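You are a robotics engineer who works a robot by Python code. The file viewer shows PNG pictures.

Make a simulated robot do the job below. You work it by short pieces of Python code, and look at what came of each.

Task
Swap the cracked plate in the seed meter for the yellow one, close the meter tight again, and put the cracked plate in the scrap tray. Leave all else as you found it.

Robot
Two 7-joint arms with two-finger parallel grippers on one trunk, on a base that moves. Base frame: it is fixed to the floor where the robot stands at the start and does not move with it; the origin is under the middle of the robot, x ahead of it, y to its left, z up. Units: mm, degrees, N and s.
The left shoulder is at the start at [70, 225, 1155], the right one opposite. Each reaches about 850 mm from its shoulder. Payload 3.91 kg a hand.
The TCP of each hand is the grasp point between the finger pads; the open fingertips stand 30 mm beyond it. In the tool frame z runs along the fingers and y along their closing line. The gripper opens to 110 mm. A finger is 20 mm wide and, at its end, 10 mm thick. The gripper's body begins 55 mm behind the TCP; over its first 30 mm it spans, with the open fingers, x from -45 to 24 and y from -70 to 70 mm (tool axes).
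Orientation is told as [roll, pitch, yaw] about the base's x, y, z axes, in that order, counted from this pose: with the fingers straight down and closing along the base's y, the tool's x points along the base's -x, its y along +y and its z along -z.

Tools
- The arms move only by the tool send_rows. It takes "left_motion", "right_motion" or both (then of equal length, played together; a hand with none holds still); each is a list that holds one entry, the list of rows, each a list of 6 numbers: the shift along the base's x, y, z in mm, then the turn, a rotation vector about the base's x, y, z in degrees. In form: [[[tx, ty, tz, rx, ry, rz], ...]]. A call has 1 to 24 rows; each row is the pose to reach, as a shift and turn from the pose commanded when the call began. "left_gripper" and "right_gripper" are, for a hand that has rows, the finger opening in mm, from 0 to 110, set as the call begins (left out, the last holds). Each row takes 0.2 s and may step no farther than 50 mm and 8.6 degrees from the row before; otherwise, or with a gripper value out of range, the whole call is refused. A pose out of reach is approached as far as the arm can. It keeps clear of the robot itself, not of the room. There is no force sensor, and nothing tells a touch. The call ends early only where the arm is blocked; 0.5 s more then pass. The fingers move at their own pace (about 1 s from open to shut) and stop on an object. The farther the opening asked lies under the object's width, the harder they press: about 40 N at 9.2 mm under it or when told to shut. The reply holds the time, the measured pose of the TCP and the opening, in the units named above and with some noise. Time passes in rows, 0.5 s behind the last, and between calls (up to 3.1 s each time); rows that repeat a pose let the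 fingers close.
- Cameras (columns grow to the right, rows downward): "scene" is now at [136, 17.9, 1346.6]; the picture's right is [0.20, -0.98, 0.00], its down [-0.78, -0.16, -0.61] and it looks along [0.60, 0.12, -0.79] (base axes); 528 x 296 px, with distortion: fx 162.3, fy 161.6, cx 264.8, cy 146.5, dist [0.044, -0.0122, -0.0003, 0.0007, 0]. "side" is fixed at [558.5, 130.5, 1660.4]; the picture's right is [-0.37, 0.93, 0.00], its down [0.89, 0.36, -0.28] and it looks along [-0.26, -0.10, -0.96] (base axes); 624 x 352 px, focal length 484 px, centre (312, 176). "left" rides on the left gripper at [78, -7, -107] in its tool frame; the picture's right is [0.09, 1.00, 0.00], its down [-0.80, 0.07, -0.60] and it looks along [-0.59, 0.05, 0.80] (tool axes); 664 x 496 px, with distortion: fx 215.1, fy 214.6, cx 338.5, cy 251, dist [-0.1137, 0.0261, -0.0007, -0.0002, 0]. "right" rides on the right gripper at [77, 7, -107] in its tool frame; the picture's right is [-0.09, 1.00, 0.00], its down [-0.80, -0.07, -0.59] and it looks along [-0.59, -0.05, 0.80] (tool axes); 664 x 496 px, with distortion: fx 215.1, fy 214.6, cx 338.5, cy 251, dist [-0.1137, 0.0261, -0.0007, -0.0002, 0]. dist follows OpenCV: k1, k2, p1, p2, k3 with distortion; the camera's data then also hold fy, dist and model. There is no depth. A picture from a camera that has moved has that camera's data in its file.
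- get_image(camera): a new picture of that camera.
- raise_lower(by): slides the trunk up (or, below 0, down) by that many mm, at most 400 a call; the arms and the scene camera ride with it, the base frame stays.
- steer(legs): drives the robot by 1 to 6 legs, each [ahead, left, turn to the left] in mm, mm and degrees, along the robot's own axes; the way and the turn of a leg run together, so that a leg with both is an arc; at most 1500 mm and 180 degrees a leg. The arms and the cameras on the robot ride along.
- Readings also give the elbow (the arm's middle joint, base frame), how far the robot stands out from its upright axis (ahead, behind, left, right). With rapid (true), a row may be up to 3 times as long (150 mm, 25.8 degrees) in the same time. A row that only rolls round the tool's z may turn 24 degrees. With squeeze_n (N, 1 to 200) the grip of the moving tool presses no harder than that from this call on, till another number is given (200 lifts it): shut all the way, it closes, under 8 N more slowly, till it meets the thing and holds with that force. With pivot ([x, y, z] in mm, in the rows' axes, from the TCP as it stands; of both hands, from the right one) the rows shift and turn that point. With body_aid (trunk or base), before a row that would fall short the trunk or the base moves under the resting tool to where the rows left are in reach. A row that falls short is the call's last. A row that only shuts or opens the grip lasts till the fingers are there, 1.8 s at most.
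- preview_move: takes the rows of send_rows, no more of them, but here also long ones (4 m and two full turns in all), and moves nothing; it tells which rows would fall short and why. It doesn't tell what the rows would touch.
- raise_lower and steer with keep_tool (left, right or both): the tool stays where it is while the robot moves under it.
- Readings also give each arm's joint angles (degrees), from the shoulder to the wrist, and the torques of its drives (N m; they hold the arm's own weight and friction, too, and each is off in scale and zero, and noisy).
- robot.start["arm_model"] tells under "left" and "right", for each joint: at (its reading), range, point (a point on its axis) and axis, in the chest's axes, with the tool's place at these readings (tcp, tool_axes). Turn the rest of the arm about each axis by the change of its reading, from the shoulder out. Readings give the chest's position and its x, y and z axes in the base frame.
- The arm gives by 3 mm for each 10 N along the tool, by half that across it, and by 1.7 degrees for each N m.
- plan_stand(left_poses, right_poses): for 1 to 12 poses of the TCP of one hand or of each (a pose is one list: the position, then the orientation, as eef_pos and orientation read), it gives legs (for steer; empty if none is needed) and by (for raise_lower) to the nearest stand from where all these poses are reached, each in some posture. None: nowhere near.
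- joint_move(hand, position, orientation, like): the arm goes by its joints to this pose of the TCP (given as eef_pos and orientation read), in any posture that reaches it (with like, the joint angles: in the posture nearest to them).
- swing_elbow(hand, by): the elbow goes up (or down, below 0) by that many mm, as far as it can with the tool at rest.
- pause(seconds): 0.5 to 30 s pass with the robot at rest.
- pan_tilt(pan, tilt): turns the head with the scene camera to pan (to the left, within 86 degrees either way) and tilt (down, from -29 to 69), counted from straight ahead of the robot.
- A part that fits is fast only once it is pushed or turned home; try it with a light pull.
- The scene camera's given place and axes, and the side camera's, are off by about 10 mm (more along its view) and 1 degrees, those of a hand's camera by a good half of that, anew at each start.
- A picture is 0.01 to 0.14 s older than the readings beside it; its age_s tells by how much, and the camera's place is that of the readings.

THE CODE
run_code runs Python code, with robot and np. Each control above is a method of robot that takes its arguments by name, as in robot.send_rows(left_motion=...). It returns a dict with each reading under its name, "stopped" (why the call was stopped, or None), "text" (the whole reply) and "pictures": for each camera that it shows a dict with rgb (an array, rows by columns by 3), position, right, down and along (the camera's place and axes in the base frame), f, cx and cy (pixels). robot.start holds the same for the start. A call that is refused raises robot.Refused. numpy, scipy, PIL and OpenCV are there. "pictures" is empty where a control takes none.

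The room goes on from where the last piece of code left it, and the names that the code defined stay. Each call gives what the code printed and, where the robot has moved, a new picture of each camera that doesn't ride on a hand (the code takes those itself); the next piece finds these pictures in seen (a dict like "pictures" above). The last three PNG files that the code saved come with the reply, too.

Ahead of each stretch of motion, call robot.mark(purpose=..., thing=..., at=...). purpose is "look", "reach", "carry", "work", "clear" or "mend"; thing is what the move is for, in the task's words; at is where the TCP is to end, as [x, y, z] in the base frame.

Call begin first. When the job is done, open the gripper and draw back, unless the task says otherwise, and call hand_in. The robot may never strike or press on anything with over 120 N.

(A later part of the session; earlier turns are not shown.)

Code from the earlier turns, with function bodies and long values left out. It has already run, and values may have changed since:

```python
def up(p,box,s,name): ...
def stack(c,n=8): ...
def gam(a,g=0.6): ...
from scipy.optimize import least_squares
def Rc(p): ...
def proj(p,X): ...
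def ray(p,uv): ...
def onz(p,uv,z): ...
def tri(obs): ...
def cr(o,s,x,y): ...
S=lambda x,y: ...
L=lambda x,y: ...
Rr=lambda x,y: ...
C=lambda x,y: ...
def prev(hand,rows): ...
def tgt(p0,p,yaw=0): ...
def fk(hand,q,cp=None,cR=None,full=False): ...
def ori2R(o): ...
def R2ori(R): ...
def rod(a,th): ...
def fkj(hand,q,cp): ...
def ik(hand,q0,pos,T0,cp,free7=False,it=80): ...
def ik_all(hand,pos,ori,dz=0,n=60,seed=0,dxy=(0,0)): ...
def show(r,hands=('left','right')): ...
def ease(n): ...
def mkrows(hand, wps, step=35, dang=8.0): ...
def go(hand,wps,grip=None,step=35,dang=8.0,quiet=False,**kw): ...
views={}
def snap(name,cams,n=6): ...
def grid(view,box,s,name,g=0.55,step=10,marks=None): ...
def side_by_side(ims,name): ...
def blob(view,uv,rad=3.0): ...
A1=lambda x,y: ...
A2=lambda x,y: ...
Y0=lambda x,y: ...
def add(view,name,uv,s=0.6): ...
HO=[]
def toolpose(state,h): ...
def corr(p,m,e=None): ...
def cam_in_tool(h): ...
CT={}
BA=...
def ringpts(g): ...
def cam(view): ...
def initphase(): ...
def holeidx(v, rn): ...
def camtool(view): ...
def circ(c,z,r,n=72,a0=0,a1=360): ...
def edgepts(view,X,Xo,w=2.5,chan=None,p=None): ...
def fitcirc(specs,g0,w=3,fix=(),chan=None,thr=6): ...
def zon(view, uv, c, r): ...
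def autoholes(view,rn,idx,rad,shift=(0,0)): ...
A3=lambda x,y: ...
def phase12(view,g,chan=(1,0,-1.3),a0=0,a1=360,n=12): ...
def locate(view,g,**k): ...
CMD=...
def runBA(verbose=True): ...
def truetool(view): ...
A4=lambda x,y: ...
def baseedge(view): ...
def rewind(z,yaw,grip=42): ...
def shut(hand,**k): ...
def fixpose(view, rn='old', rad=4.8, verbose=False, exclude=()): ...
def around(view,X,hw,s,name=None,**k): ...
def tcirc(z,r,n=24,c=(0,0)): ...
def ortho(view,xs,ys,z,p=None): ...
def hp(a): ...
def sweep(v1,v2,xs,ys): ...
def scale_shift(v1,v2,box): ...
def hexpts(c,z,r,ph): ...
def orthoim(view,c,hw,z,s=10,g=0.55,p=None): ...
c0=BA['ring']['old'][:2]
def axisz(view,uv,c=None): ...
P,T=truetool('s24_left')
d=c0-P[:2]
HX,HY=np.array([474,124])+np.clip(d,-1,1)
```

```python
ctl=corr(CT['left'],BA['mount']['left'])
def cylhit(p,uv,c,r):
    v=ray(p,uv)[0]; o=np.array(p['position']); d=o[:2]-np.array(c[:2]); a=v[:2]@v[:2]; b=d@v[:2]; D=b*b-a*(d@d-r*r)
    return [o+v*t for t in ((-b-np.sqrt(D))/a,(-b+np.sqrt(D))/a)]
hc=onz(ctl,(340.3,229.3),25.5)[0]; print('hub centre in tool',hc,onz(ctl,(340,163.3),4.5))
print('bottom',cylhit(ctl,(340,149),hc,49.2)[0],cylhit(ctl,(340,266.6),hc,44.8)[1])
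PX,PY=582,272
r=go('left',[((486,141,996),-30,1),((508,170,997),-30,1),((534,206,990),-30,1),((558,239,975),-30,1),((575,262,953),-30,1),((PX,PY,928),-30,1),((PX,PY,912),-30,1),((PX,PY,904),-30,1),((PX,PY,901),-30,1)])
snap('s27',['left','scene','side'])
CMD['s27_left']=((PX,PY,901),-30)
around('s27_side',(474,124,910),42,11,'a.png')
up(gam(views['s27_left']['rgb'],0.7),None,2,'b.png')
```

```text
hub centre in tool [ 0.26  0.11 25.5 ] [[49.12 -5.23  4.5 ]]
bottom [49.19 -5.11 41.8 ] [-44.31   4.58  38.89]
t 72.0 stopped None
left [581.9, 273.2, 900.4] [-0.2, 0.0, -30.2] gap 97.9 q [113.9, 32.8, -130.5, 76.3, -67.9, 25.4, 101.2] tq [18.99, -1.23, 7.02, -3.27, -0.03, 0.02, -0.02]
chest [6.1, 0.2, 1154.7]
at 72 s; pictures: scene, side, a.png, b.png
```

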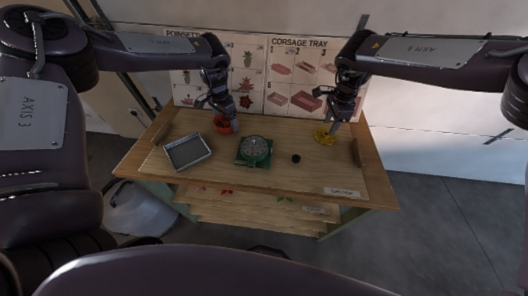

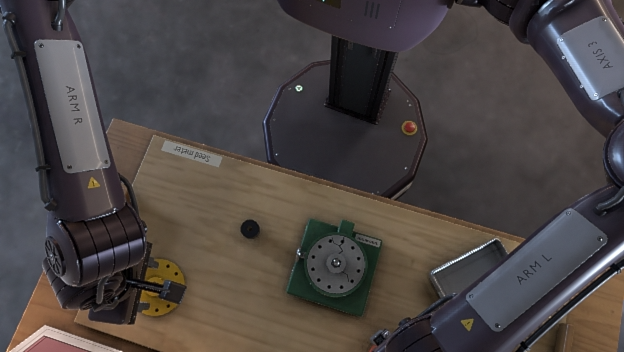

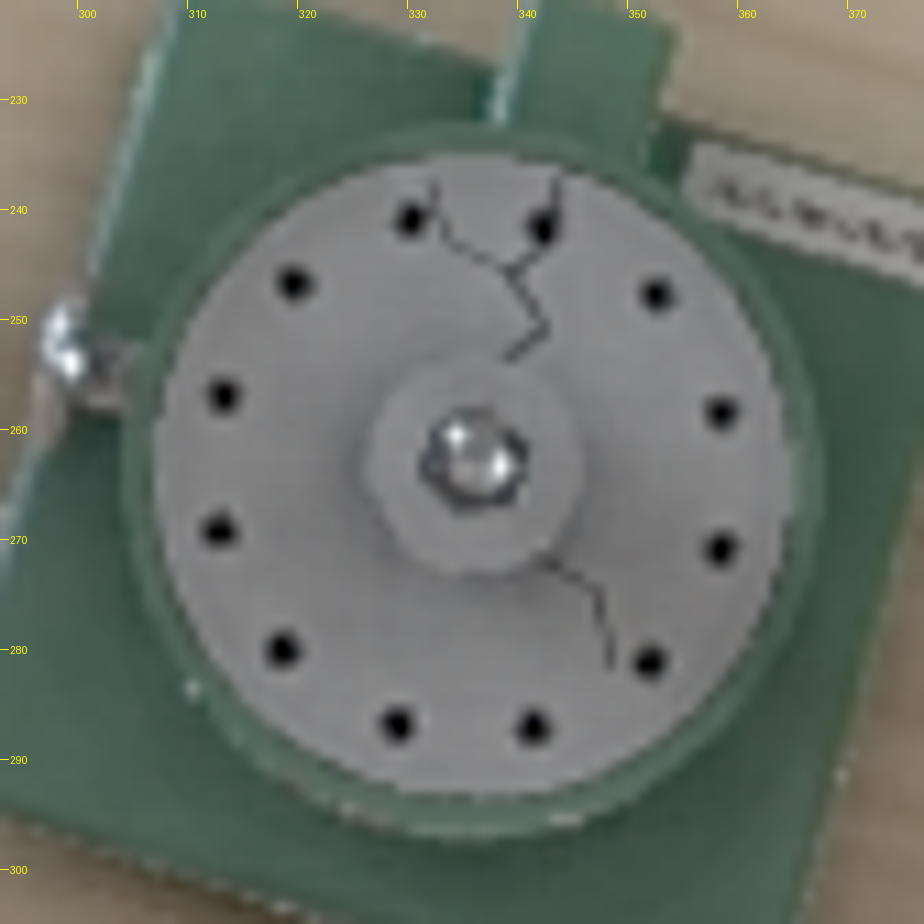

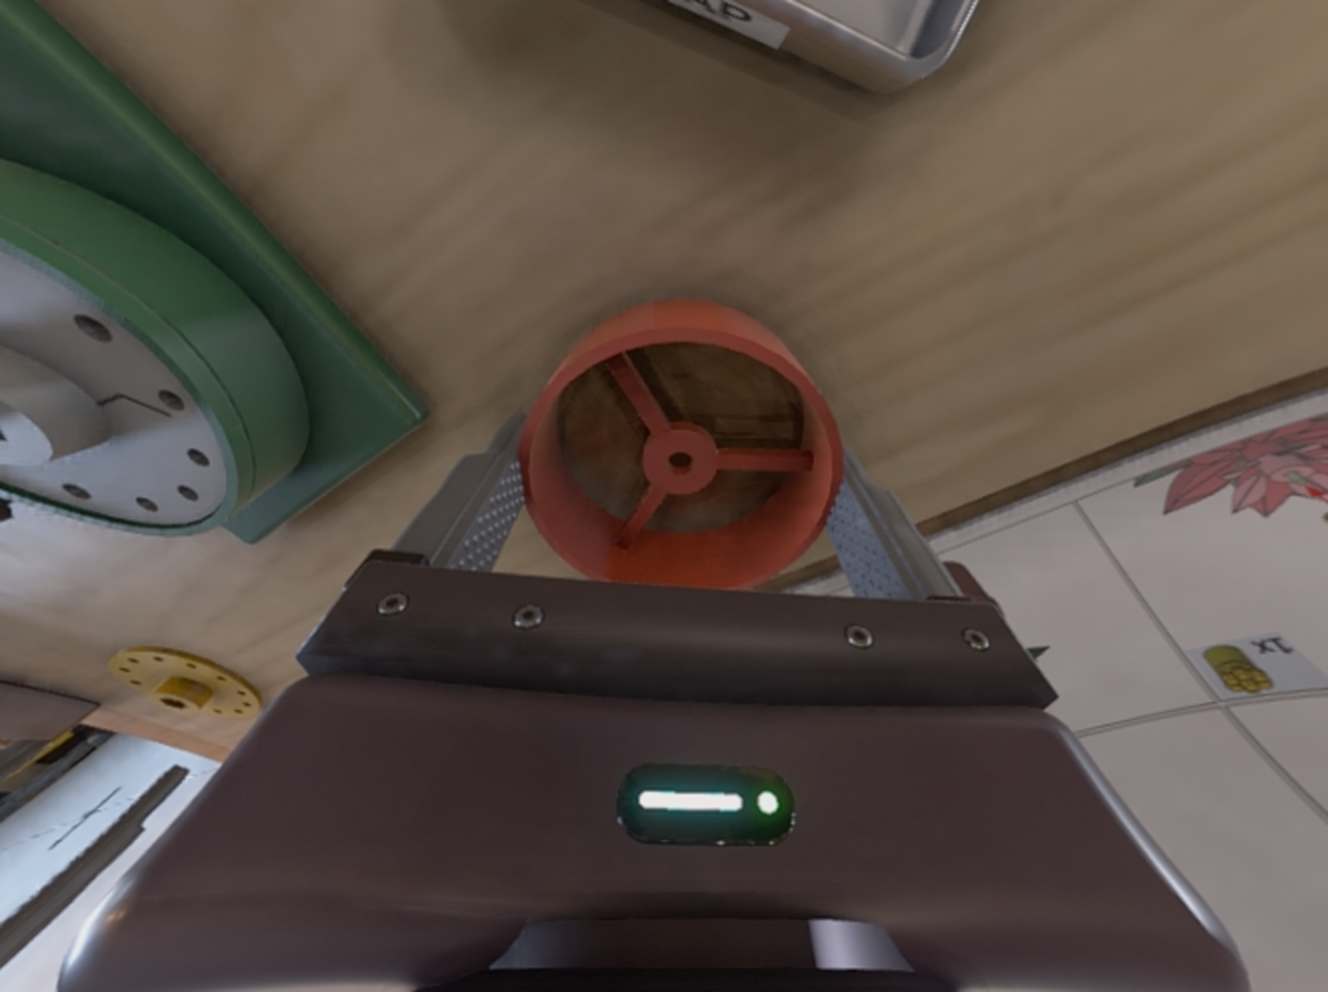

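```python
r=go('left',[((PX,PY,898.8),-30,1)])
robot.mark(purpose='clear',thing='hopper (cover) of the seed meter',at=[582,272,945])
r=go('left',[((PX,PY,899.5),-30,3),((PX,PY,920),-30,1),((PX,PY,946),-30,1)],grip=110)
snap('s28',['left'])
CMD['s28_left']=((PX,PY,946),-30)
robot.mark(purpose='reach',thing='cracked plate',at=[474,124,936])
r=go('left',[((571,257,968),-30,1),((547,224,982),-30,1),((520,187,986),-30,1),((495,152,984),-30,1),((479,131,977),-30,1),((474.3,124.2,968),-30,1)],grip=48)
snap('s29',['left','side','scene'])
CMD['s29_left']=((474.3,124.2,968),-30)
around('s29_left',(474,124,910),75,6.5,'b.png',marks=proj(cam('s29_left'),np.vstack([ringpts(BA['ring']['old']),circ(c0,914.5,15,24)])))
up(gam(views['s28_left']['rgb'],0.7),None,2,'a.png')
```

```text
t 72.4 stopped None
left [582.4, 272.2, 900.9] [-0.2, -0.1, -30.2] gap 97.9 q [113.8, 32.9, -130.4, 76.4, -67.8, 25.3, 101.2] tq [17.0, -2.21, 6.14, -3.03, -0.25, 0.28, -0.1]
chest [5.8, 0.1, 1154.8]
t 74.3 stopped None
left [582.9, 272.6, 946.4] [0.0, -0.1, -30.3] gap 110.0 q [118.2, 32.7, -129.2, 75.8, -73.0, 28.2, 99.1] tq [18.01, -2.4, 6.65, -3.92, -0.17, 0.15, -0.12]
chest [5.8, 0.0, 1154.7]
t 76.3 stopped None
left [474.6, 124.5, 967.0] [-0.4, -0.1, -29.9] gap 65.7 q [123.9, 29.0, -118.8, 104.4, -71.7, 25.5, 132.3] tq [15.2, -0.66, 7.45, -3.55, -0.16, 0.14, -0.11]
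chest [6.7, 0.2, 1155.0]
at 77 s; pictures: scene, side, b.png, a.png
```

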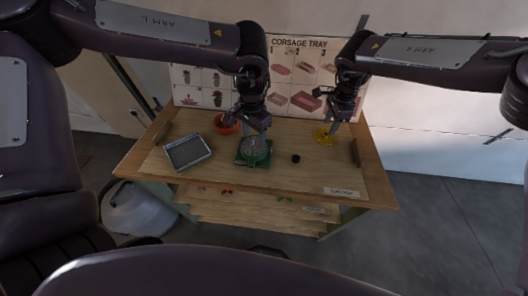

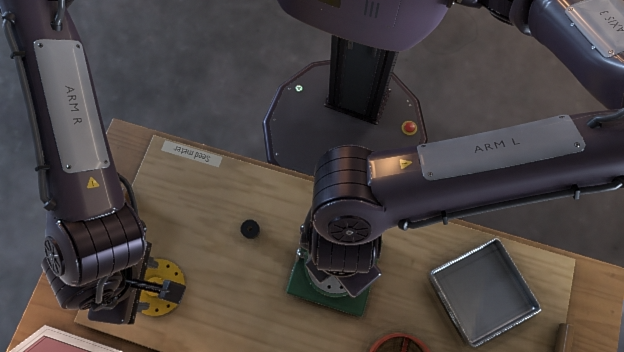

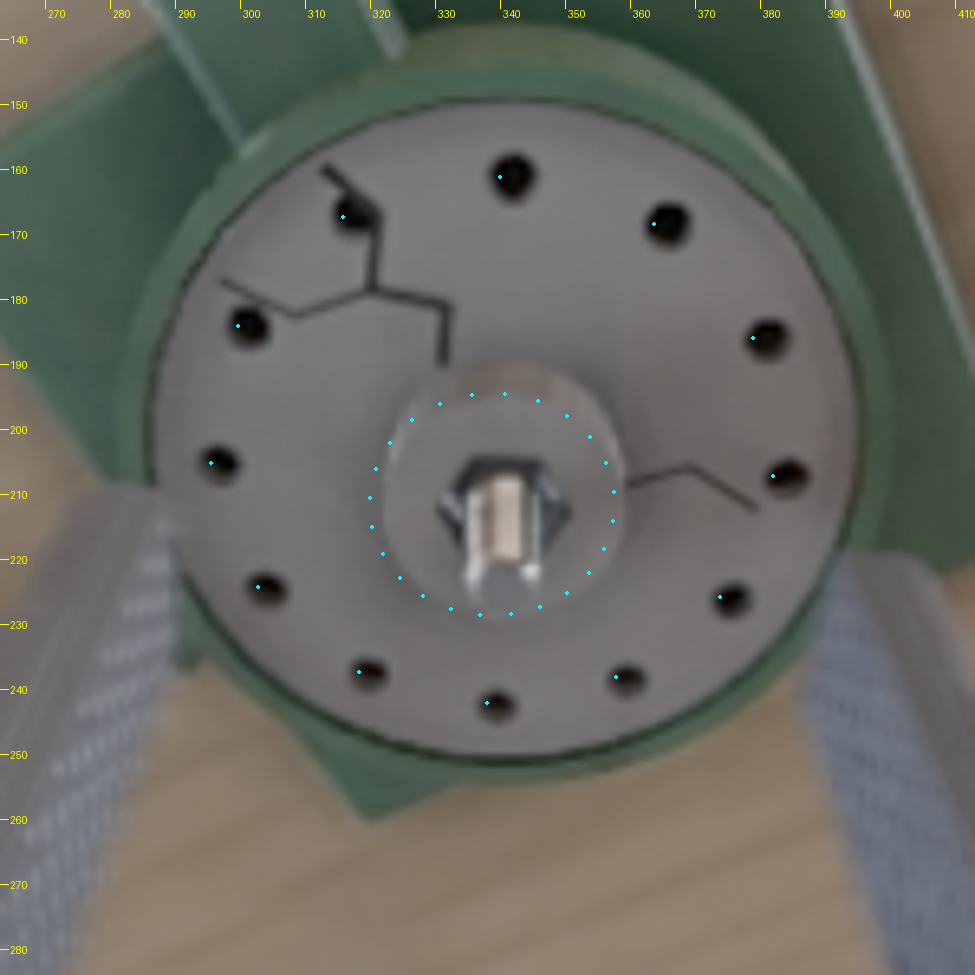

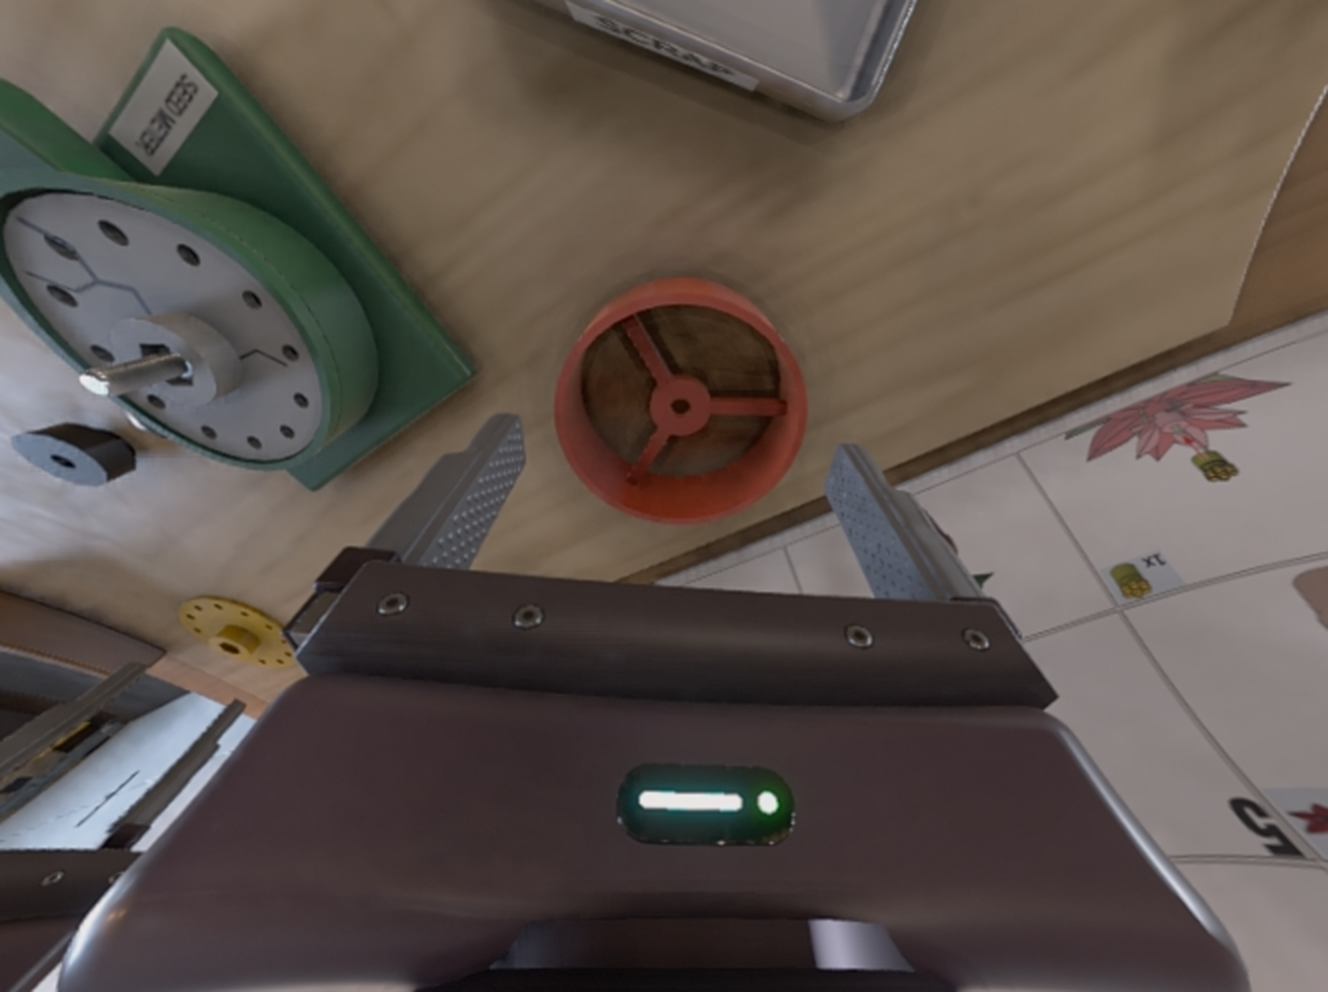

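```python
autoholes('s29_left','old',[0,1,2,3,4,5,8,9,10,11],4.5,(1.7,0))
autoholes('s27_side','old',[0,1,2,3,4,5,7,8,9,10,11],2.4)
autoholes('s28_left','old',[0,1,2,3,4,11],5.5)
runBA(); c0=BA['ring']['old'][:2]
side_by_side([orthoim(v,c0,22,914.5) for v in ('s29_left','s27_side','s26_left')],'a.png')
P,T=truetool('s29_left'); print(P,c0)
GX,GY=np.array([474.3,124.2])+np.clip(c0-P[:2],-1,1); print(GX,GY)
r=go('left',[((GX,GY,950),-30,1),((GX,GY,939),-30,1),((GX,GY,935),-30,1)])
r=shut('left',squeeze_n=30)
snap('s30',['left'])
CMD['s30_left']=((GX,GY,935),-30)
around('s30_left',(474,124,910),80,6,'b.png')
```

```text
s29_left old [[0.1, 0.5], [0.1, 0.5], [0.4, 0.3], [0.5, 0.3], [0.5, 0.1], [0.3, -0.0], [-0.3, 0.2], [-0.4, 0.5], [-0.1, 0.4], [-0.1, 0.5]]
s27_side old [[0.1, 0.2], [0.2, 0.0], [0.1, -0.1], [0.3, 0.2], [0.2, -0.0], [0.2, -0.1], [0.1, -0.1], [-0.0, 0.1], [-0.1, 0.1], [-0.0, 0.2], [0.1, 0.1]]
s28_left old [[0.2, 0.9], [0.2, 0.7], [0.0, 0.4], [0.1, 0.3], [-0.3, 0.3], [0.0, 0.9]]
s0_side tray_r [ 1.94 -1.31]
s0_right tray_r [1.82 0.95]
s3_right tray_r [-2.05  0.64]
s0_left old 1 rms 0.08; s0_left yel 10 rms 0.16; s0_right yel 6 rms 0.10; s0_side old 8 rms 0.12; s0_side yel 12 rms 0.06; s1_right old 7 rms 0.26; s1_right yel 4 rms 0.09; s22_right yel 11 rms 0.05; s23_left old 6 rms 0.32; s24_left old 7 rms 0.55; s27_side old 11 rms 0.10; s28_left old 6 rms 0.13; s29_left old 10 rms 0.07; s2_right old 6 rms 0.39; s3_right old 5 rms 0.22; s3_right yel 12 rms 0.13; s4_right old 2 rms 0.10; s4_right yel 12 rms 0.15; right tips [ 0.31 -0.2   0.52  0.38 -0.77 -0.14 -0.55  1.03  0.42  0.11  0.16  0.57 -0.37 -0.4 ]
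left tips [ 0.48 -0.09  0.02  0.65  0.51 -0.26 -0.42  0.11]
mount side [-4.65, -5.61, -10.76, 0.07, -0.53, 0.2]
mount scene [-1.69, -1.11, -13.89, 0.32, -0.01, -0.61]
mount left [-1.67, -0.2, 4.96, 0.44, 0.31, -0.45]
mount right [0.75, -2.88, 2.68, 0.68, 0.58, 0.23]
pts base_fl [532.1, 192.84, 865.89]
pts base_fr [542.05, 66.29, 868.84]
pts base_nl [405.76, 182.38, 865.49]
pts base_nr [416.21, 56.03, 865.73]
pts board_nl [316.06, 491.85, 856.67]
pts board_nr [375.62, -263.56, 854.82]
pts knob [474.5, 124.36, 941.56]
pts tray_f [511.16, 365.41, 876.15]
pts tray_l [418.47, 449.87, 880.06]
pts tray_n [335.8, 355.39, 879.68]
pts tray_r [427.23, 272.2, 874.84]
pts yhub [613.11, -135.02, 873.83]
ring old [474.34, 124.19, 901.99, 36.86, 4.5]
ring yel [613.23, -135.33, 861.69, 36.88, -3.19]
s0_left tool [ 350.86  325.58 1123.41] [-0.1   0.09 -0.11] minus cmd 
s0_right tool [ 305.06  -40.94 1129.78] [ 0.05 -0.03 -0.05] minus cmd [ 0.26 -0.04 -0.22]
s1_right tool [ 429.8    74.28 1059.35] [ -0.11   0.03 -99.93] minus cmd [-0.2  -0.72 -0.65]
s22_right tool [ 612.06 -134.66  937.67] [  0.07  -0.27 -75.8 ] minus cmd [-1.44 -2.16 -0.33]
s23_left tool [ 468.69  134.93 1050.49] [ -0.19   0.12 -30.24] minus cmd [ 0.69 -0.07  0.49]
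s24_left tool [473.59 123.76 984.  ] [ -0.16   0.16 -30.29] minus cmd [-0.41 -0.24 -0.  ]
s28_left tool [581.78 271.69 946.04] [  0.01  -0.13 -30.36] minus cmd [-0.22 -0.31  0.04]
s29_left tool [474.02 124.18 967.14] [ -0.3    0.02 -29.92] minus cmd [-0.28 -0.02 -0.86]
s2_right tool [ 472.91  125.88 1019.34] [  0.31  -0.1  139.82] minus cmd [-1.09 -1.12 -0.66]
s3_right tool [474.16 122.78 989.36] [-0.12  0.27 25.11] minus cmd [-1.34 -1.72 -0.64]
s4_right tool [472.58 123.26 958.92] [-0.06 -0.05 18.  ] minus cmd [-2.42 -2.04 -0.08]
[474.02 124.18 967.14] [474.34 124.19]
474.62339665092674 124.20189961125102
t 77.9 stopped None
left [473.7, 124.5, 934.5] [-0.2, 0.1, -30.1] gap 48.0 q [119.9, 28.9, -119.9, 104.4, -69.4, 21.4, 132.5] tq [15.55, 0.36, 7.37, -2.95, -0.03, 0.02, -0.07]
chest [6.9, -0.1, 1155.0]
t 79.4 stopped None
left [473.6, 124.6, 934.5] [-0.2, 0.1, -30.1] gap 28.7 q [119.9, 28.9, -119.8, 104.4, -69.4, 21.3, 132.5] tq [15.5, -0.41, 7.37, -3.18, -0.13, 0.05, -0.09]
chest [6.8, -0.1, 1155.0]
at 79 s; pictures: scene, side, a.png, b.png
```

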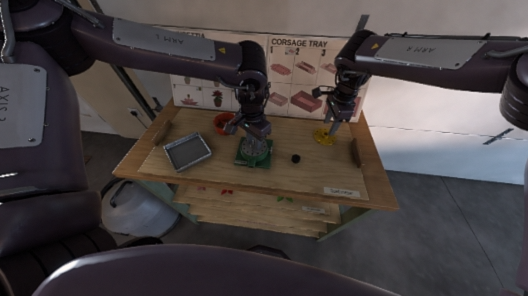

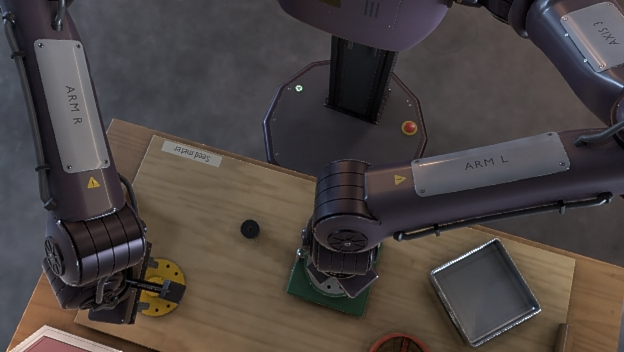

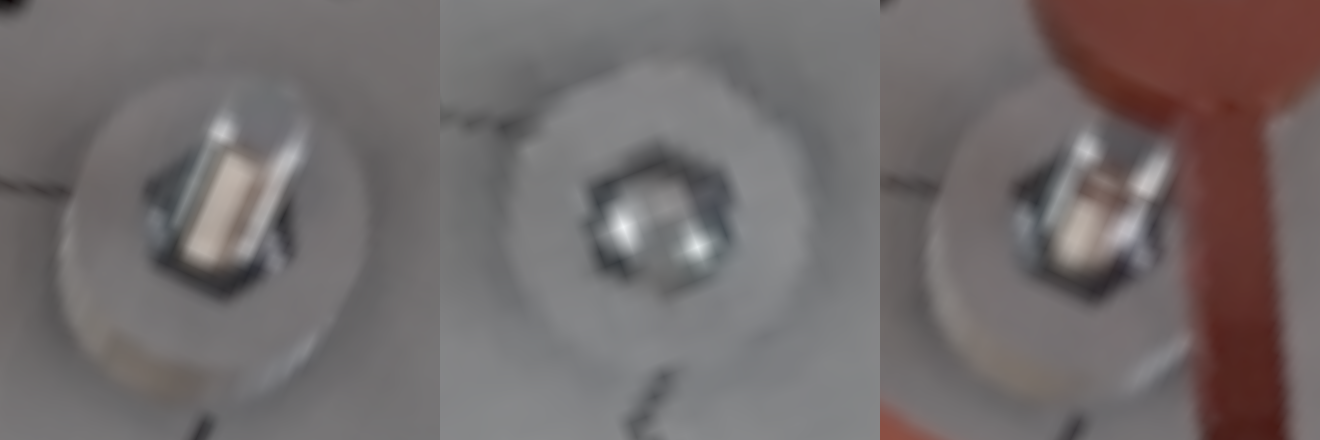

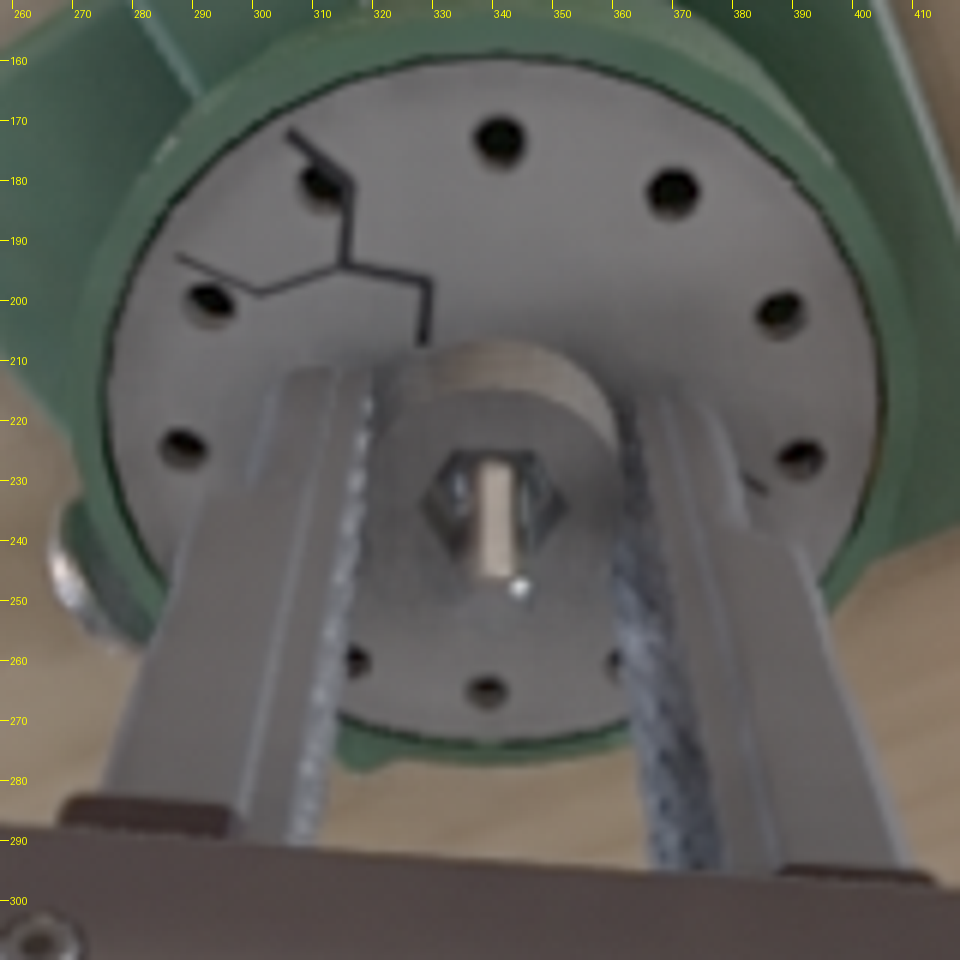

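```python
robot.mark(purpose='carry',thing='cracked plate',at=[423,361,898])
r=go('left',[((GX,GY,939),-30,1),((GX,GY,947),-30,1),((GX,GY,963),-30,1),((GX,GY,984),-30,1)])
snap('s31',['left'],3)
around('s31_left',(474,124,930),90,5,'b.png')
ok=abs(r['left_eef_pos'][2]-984)<4 and 26<r['left_finger_gap']<31
if ok:
    r=go('left',[((471,142,990),-30,1),((464,178,990),-30,1),((455,222,986),-30,1),((445,266,978),-30,1),((435,308,966),-30,1),((427,342,950),-30,1),((423,360,930),-30,1)])
    snap('s32',['left','side','scene'])
    CMD['s32_left']=((423,360,930),-30)
    up(gam(views['s32_left']['rgb'],0.7),None,2,'a.png')
    around('s32_side',(474,124,910),42,11,'c.png')
```

```text
t 80.7 stopped None
left [474.4, 125.1, 984.3] [-0.2, 0.1, -30.2] gap 28.7 q [125.8, 28.9, -118.2, 103.9, -73.2, 27.5, 131.2] tq [15.01, -0.53, 7.22, -3.86, -0.13, 0.08, -0.1]
chest [6.2, 1.0, 1154.7]
t 83.1 stopped None
left [423.7, 359.6, 930.7] [-0.2, 0.0, -30.1] gap 28.7 q [138.5, 66.7, -140.5, 112.4, -78.9, 14.1, 98.9] tq [11.24, -7.49, 8.1, -2.18, -0.18, 0.15, -0.05]
chest [5.8, 1.2, 1154.9]
at 83 s; pictures: scene, side, b.png, a.png, c.png
```

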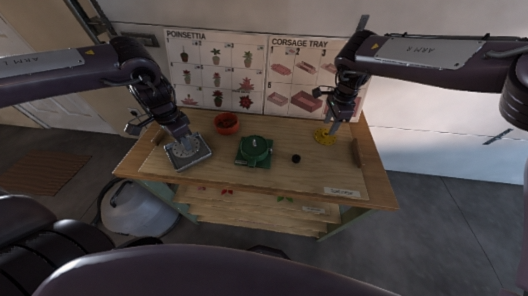

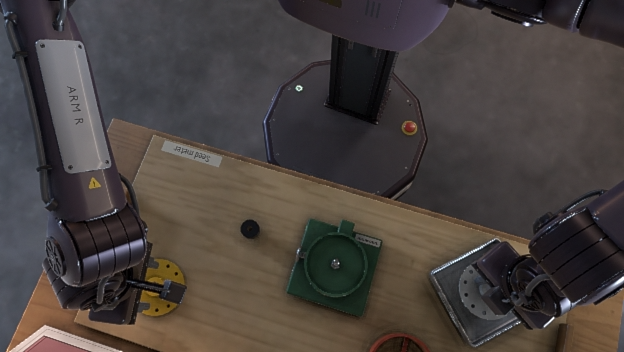

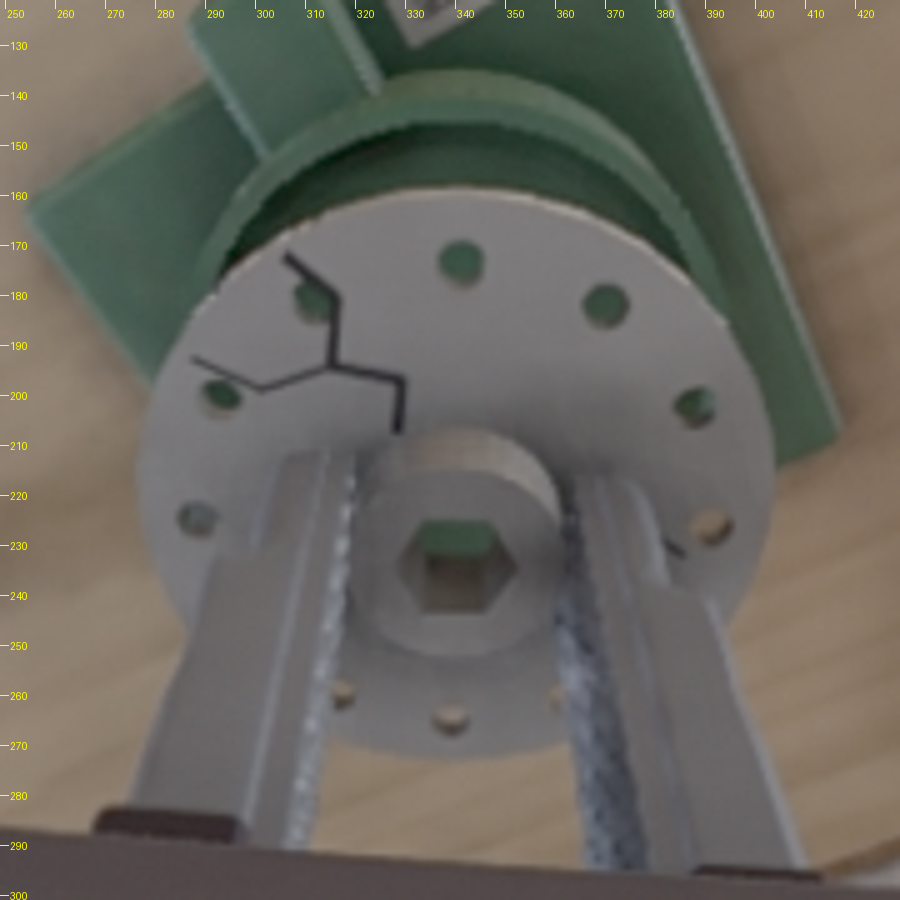

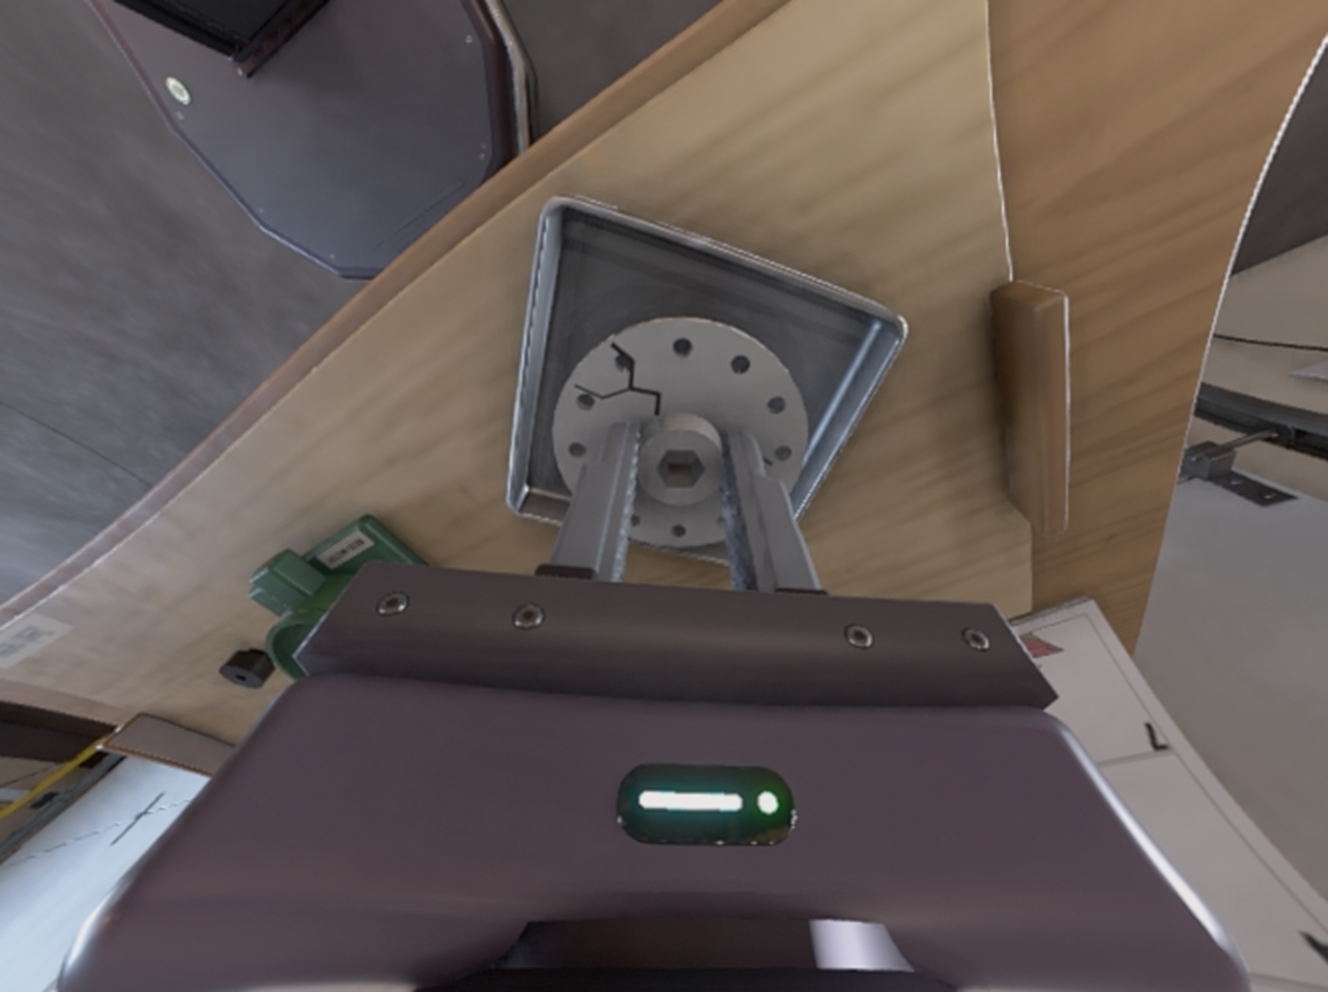

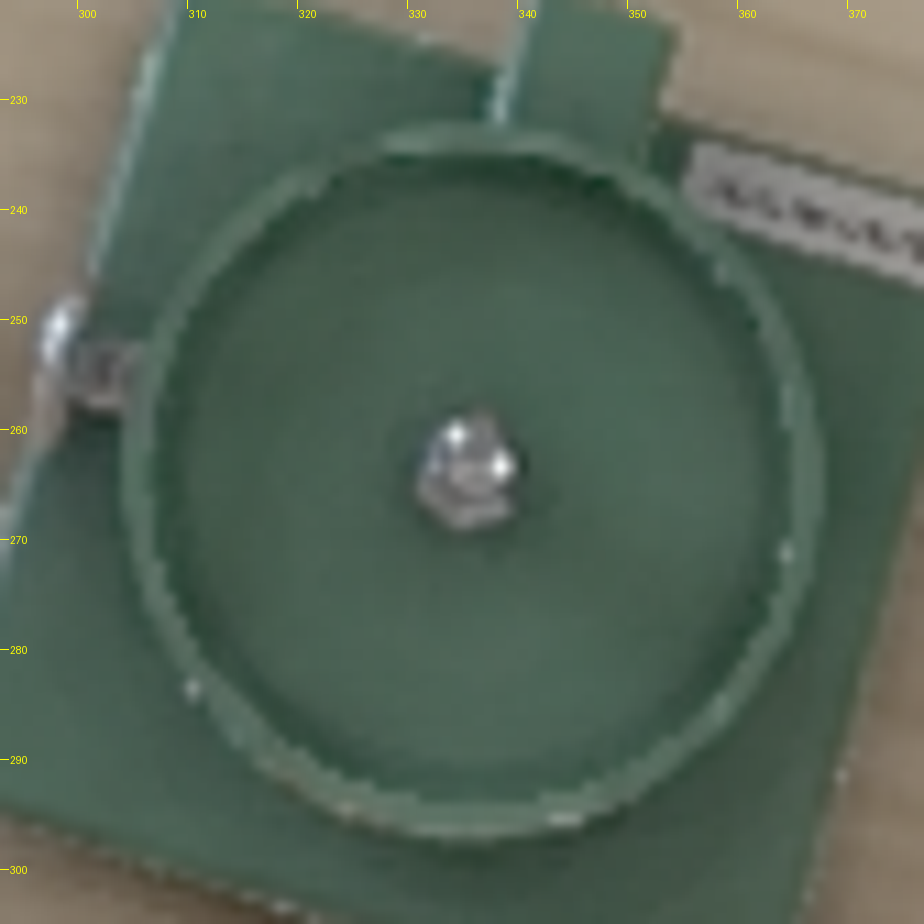

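```python
W=onz(cam('s32_left'),np.array([[553,203],[903,325],[512,508]])/2,877); print(W,(W[1]+W[2])/2)
TX,TY=423,360.5
r=go('left',[((TX,TY,912),-30,1),((TX,TY,902),-30,1),((TX,TY,898),-30,1),((TX,TY,896),-30,1)])
snap('s33',['left'],3)
up(gam(views['s33_left']['rgb'],0.7),None,2,'a.png')
```

```text
[[336.66 354.94 877.  ]
 [419.43 449.04 877.  ]
 [429.53 271.02 877.  ]] [424.48 360.03 877.  ]
t 84.2 stopped None
left [422.8, 360.2, 897.7] [-0.3, 0.1, -30.2] gap 28.7 q [132.9, 67.1, -139.9, 111.7, -75.5, 10.8, 98.8] tq [8.62, -6.4, 6.94, -1.22, 0.39, 0.17, -0.11]
chest [4.3, 1.1, 1152.6]
at 84 s; pictures: scene, side, a.png
```

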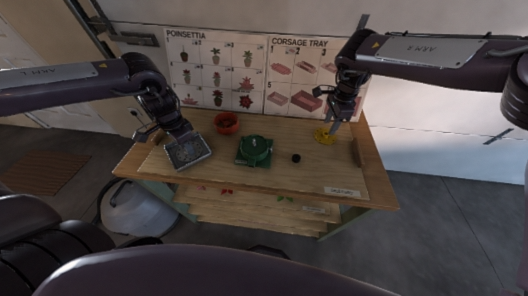

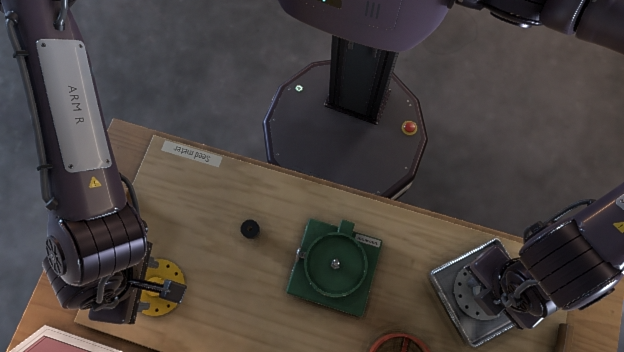

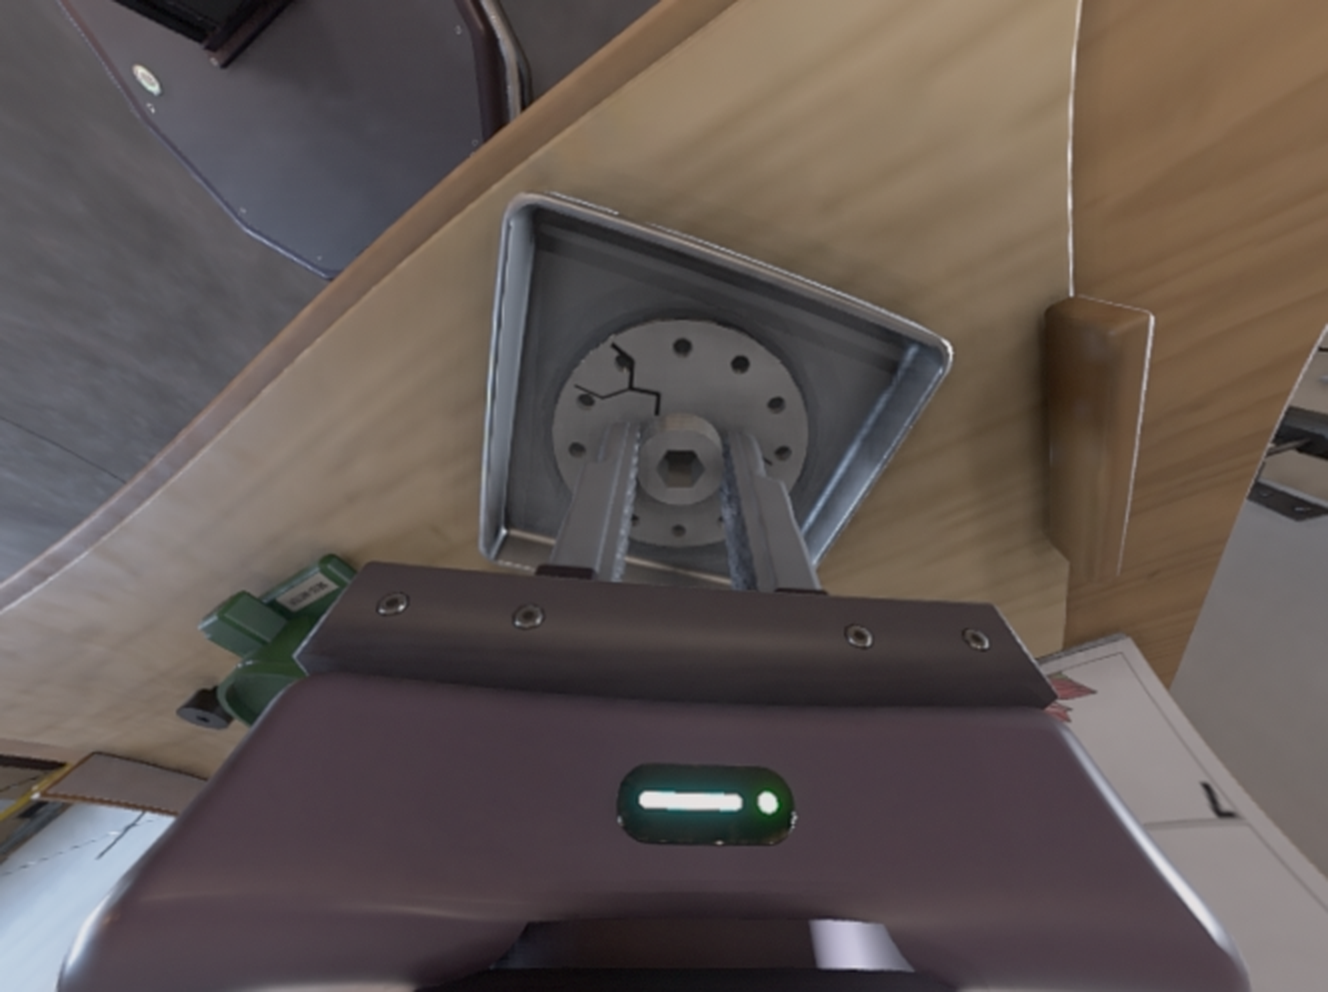

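```python
robot.mark(purpose='clear',thing='cracked plate',at=[423,360,935])
r=go('left',[((TX,TY,897.5),-30,3),((TX,TY,912),-30,1),((427,358,937),-30,1)],grip=56,squeeze_n=200)
robot.mark(purpose='reach',thing='hopper (cover) of the seed meter',at=[582,272,950])
r=go('left',[((448,346,955),-30,1),((482,327,964),-30,1),((518,307,966),-30,1),((552,289,964),-30,1),((574,276,958),-30,1),((PX,PY,952),-30,1)],grip=110)
snap('s34',['left','right','side','scene'])
CMD['s34_left']=((PX,PY,952),-30); CMD['s34_right']=CMD['s22_right']
up(gam(views['s34_left']['rgb'],0.7),None,2,'a.png')
Q=proj(cam('s34_right'),ringpts(BA['ring']['yel'])); print(Q.round(0).tolist())
I=fixpose('s34_right','yel',4.2,True,exclude=[i for i in range(12) if Q[i][0]>368 and Q[i][1]>205])
P,T=truetool('s34_right'); print(P,R2ori(T),BA['ring']['yel'])
side_by_side([orthoim('s34_right',BA['ring']['yel'],22,874),orthoim('s32_side',c0,22,910),orthoim('s34_left',c0,22,910)],'b.png')
around('s34_left',(474,124,912),45,10,'c.png')
```

```text
t 86.3 stopped None
left [427.3, 357.7, 937.5] [-0.3, 0.1, -30.2] gap 55.8 q [136.6, 66.5, -136.7, 111.3, -81.1, 14.7, 98.5] tq [10.71, -7.22, 7.78, -2.25, -0.02, 0.15, -0.11]
chest [4.7, 2.2, 1151.6]
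t 88.0 stopped None
left [583.2, 271.3, 952.7] [0.1, 0.0, -30.1] gap 109.8 q [119.3, 32.1, -130.0, 75.9, -73.2, 29.0, 99.4] tq [18.96, -1.62, 6.98, -3.47, 0.0, -0.01, -0.04]
chest [6.1, 0.6, 1155.1]
[[375.0, 213.0], [376.0, 194.0], [365.0, 175.0], [345.0, 164.0], [321.0, 165.0], [302.0, 178.0], [294.0, 197.0], [297.0, 217.0], [310.0, 232.0], [328.0, 239.0], [347.0, 238.0], [364.0, 229.0]]
s34_right [1, 2, 3, 4, 5, 6, 7, 8, 9, 10, 11] [-0.17  0.63  0.37 -0.04] 0.04577859234833232
[ 612.51 -134.42  937.44] [  0.24  -0.44 -75.83] [ 613.23 -135.33  861.69   36.88   -3.19]
at 88 s; pictures: scene, side, a.png, b.png, c.png
```

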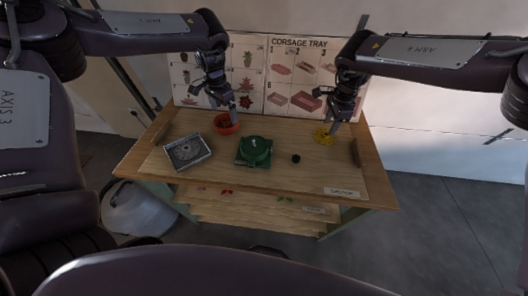

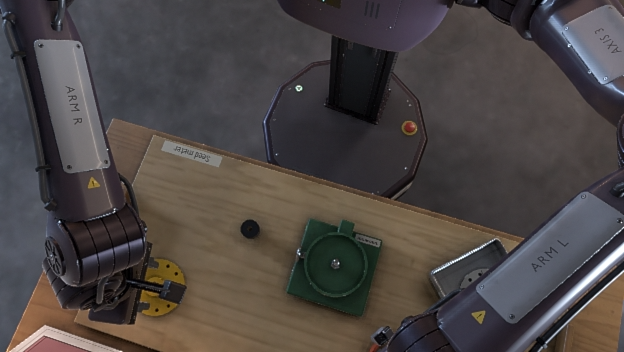

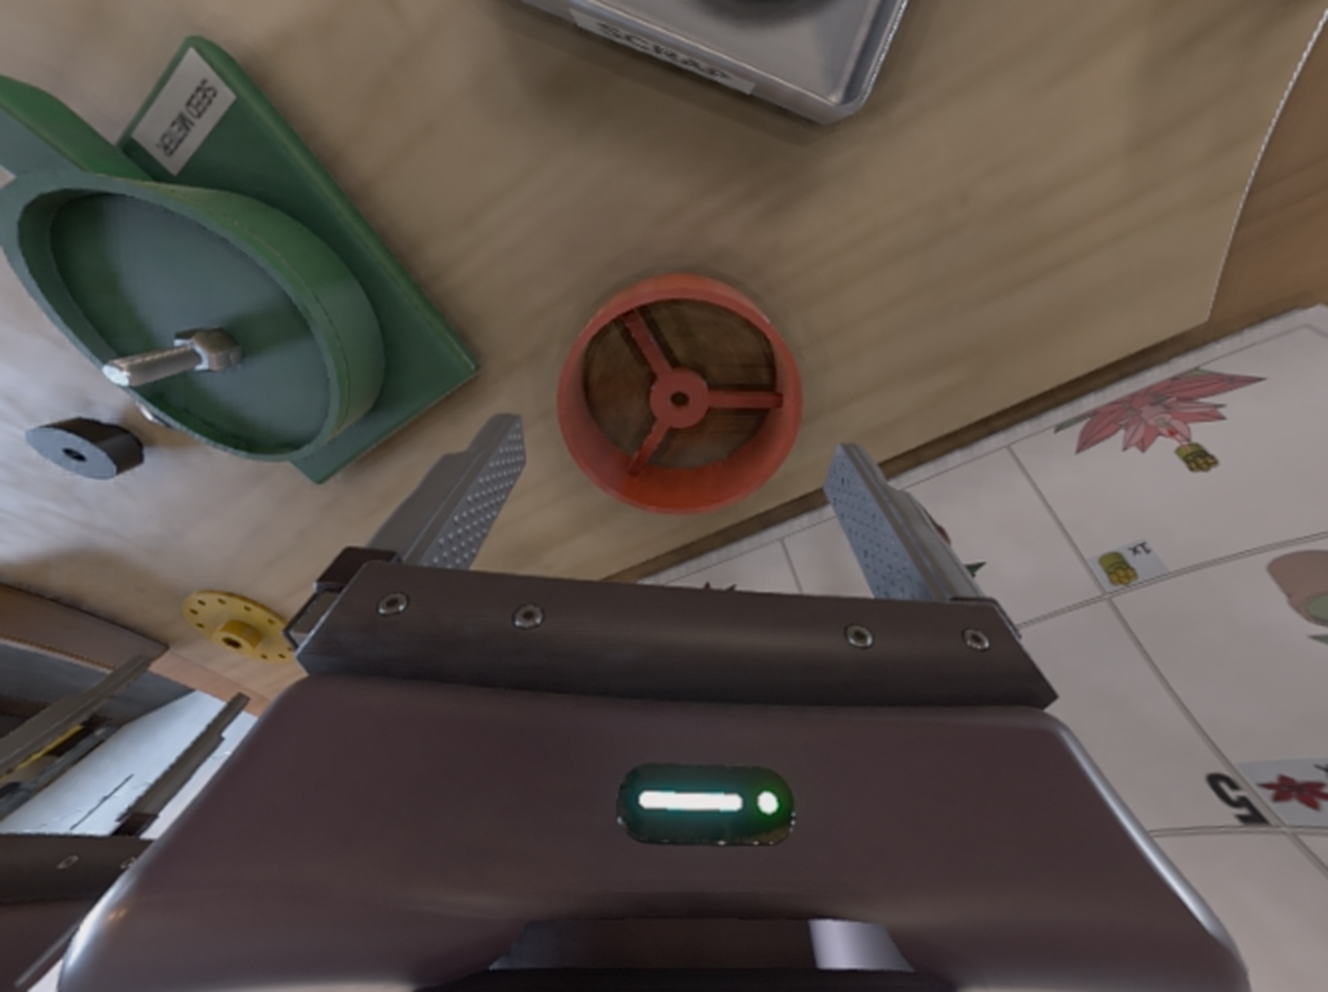

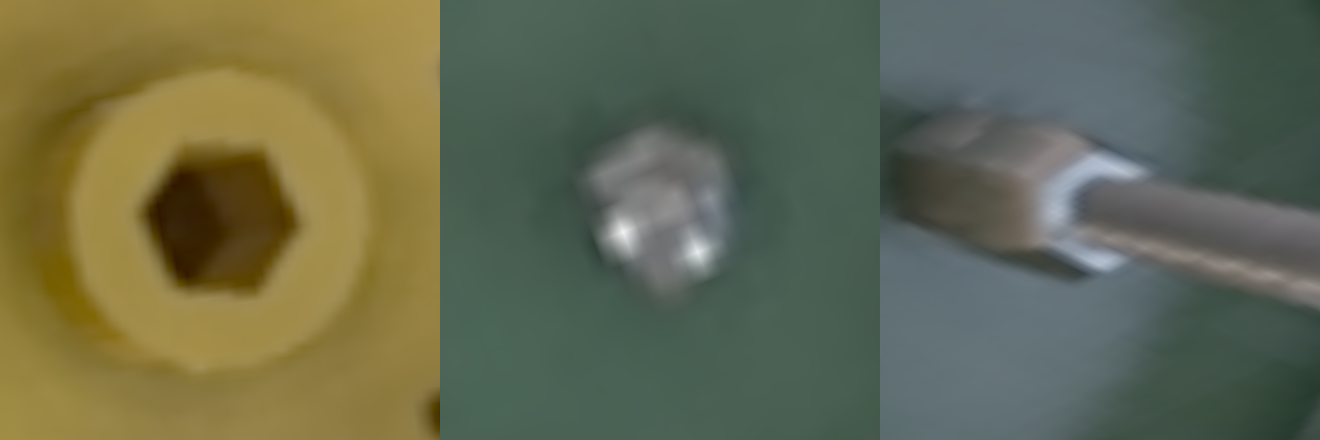

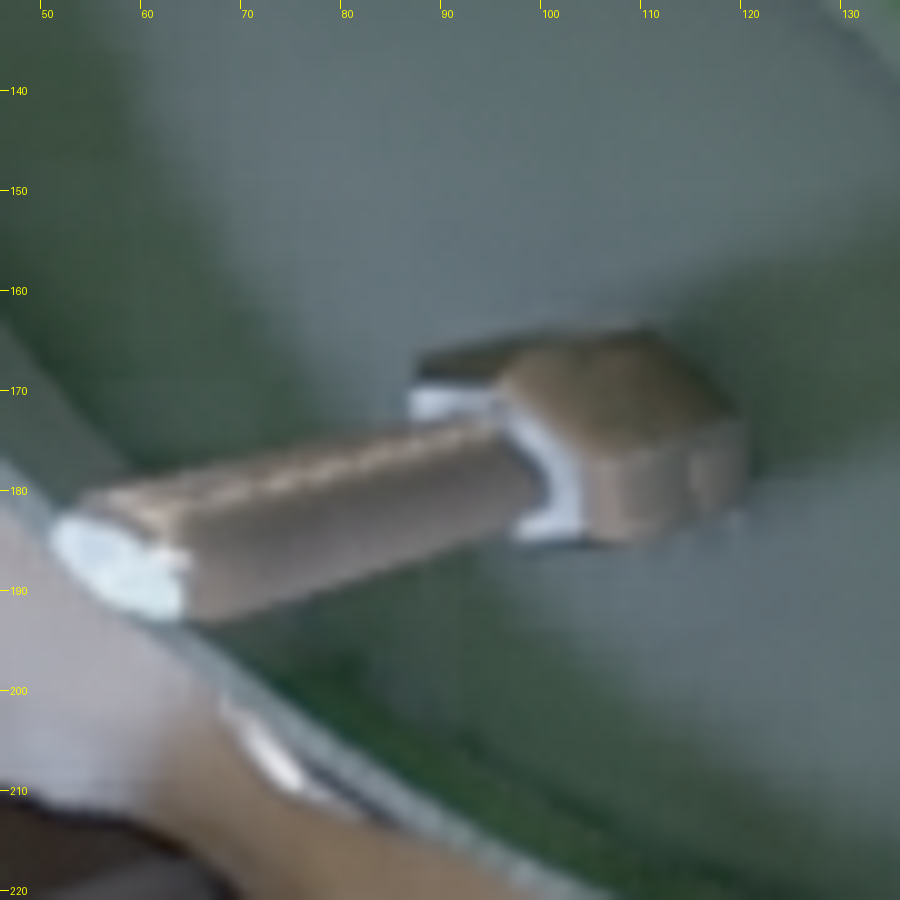

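```python
robot.mark(purpose='reach',thing='yellow plate',at=[613,-135,895])
YX,YY=614.3,-133.4
r=go('right',[((YX,YY,915),-76,1),((YX,YY,900),-76,1),((YX,YY,895),-76,1)],grip=46)
r=shut('right',squeeze_n=30)
snap('s35',['right'])
around('s35_right',(613,-135,868),80,6,'b.png')
def ring_in_tool(view,g0,idx,rad):
    h=view.split('_')[1]; ct=corr(CT[h],BA['mount'][h]); g=np.array(g0,float)
    Q=proj(ct,ringpts(g)); U=np.array([blob(view,Q[i],rad) for i in idx])
    def f(x): return (proj(ct,ringpts([x[0],x[1],x[2],g[3],x[3]])[idx])-U).ravel()
    s=least_squares(f,g[[0,1,2,4]],loss='soft_l1',f_scale=.3); x=s.x
    print('ring in tool',x,'rms %.2f'%np.sqrt((s.fun**2).mean())); return np.array([x[0],x[1],x[2],g[3],x[3]])
# tool angle of a base direction a at yaw y: 180-(a-y)
g0=[0,0,33.3,36.87,(180-(-3.19+76))%30]
ct=corr(CT['right'],BA['mount']['right']); print(proj(ct,ringpts(g0)).round(0).tolist())
```

```text
t 89.1 stopped None
right [613.1, -136.3, 895.6] [0.1, 0.1, -75.9] gap 45.9 q [110.3, 11.7, -130.4, 64.8, -64.3, 32.7, -140.6] tq [23.96, -0.02, 6.54, -4.24, 0.08, 0.1, -0.01]
chest [4.7, 0.7, 1152.4]
t 90.3 stopped None
right [613.3, -136.3, 895.4] [0.1, 0.1, -75.9] gap 28.3 q [110.2, 11.6, -130.4, 64.7, -64.4, 32.7, -140.6] tq [23.82, 0.05, 7.58, -3.7, 0.13, 0.19, -0.02]
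chest [4.8, 0.6, 1152.4]
[[347.0, 180.0], [372.0, 193.0], [385.0, 215.0], [383.0, 238.0], [370.0, 256.0], [349.0, 266.0], [326.0, 267.0], [305.0, 259.0], [289.0, 242.0], [284.0, 220.0], [294.0, 197.0], [317.0, 182.0]]
at 90 s; pictures: scene, side, b.png
```

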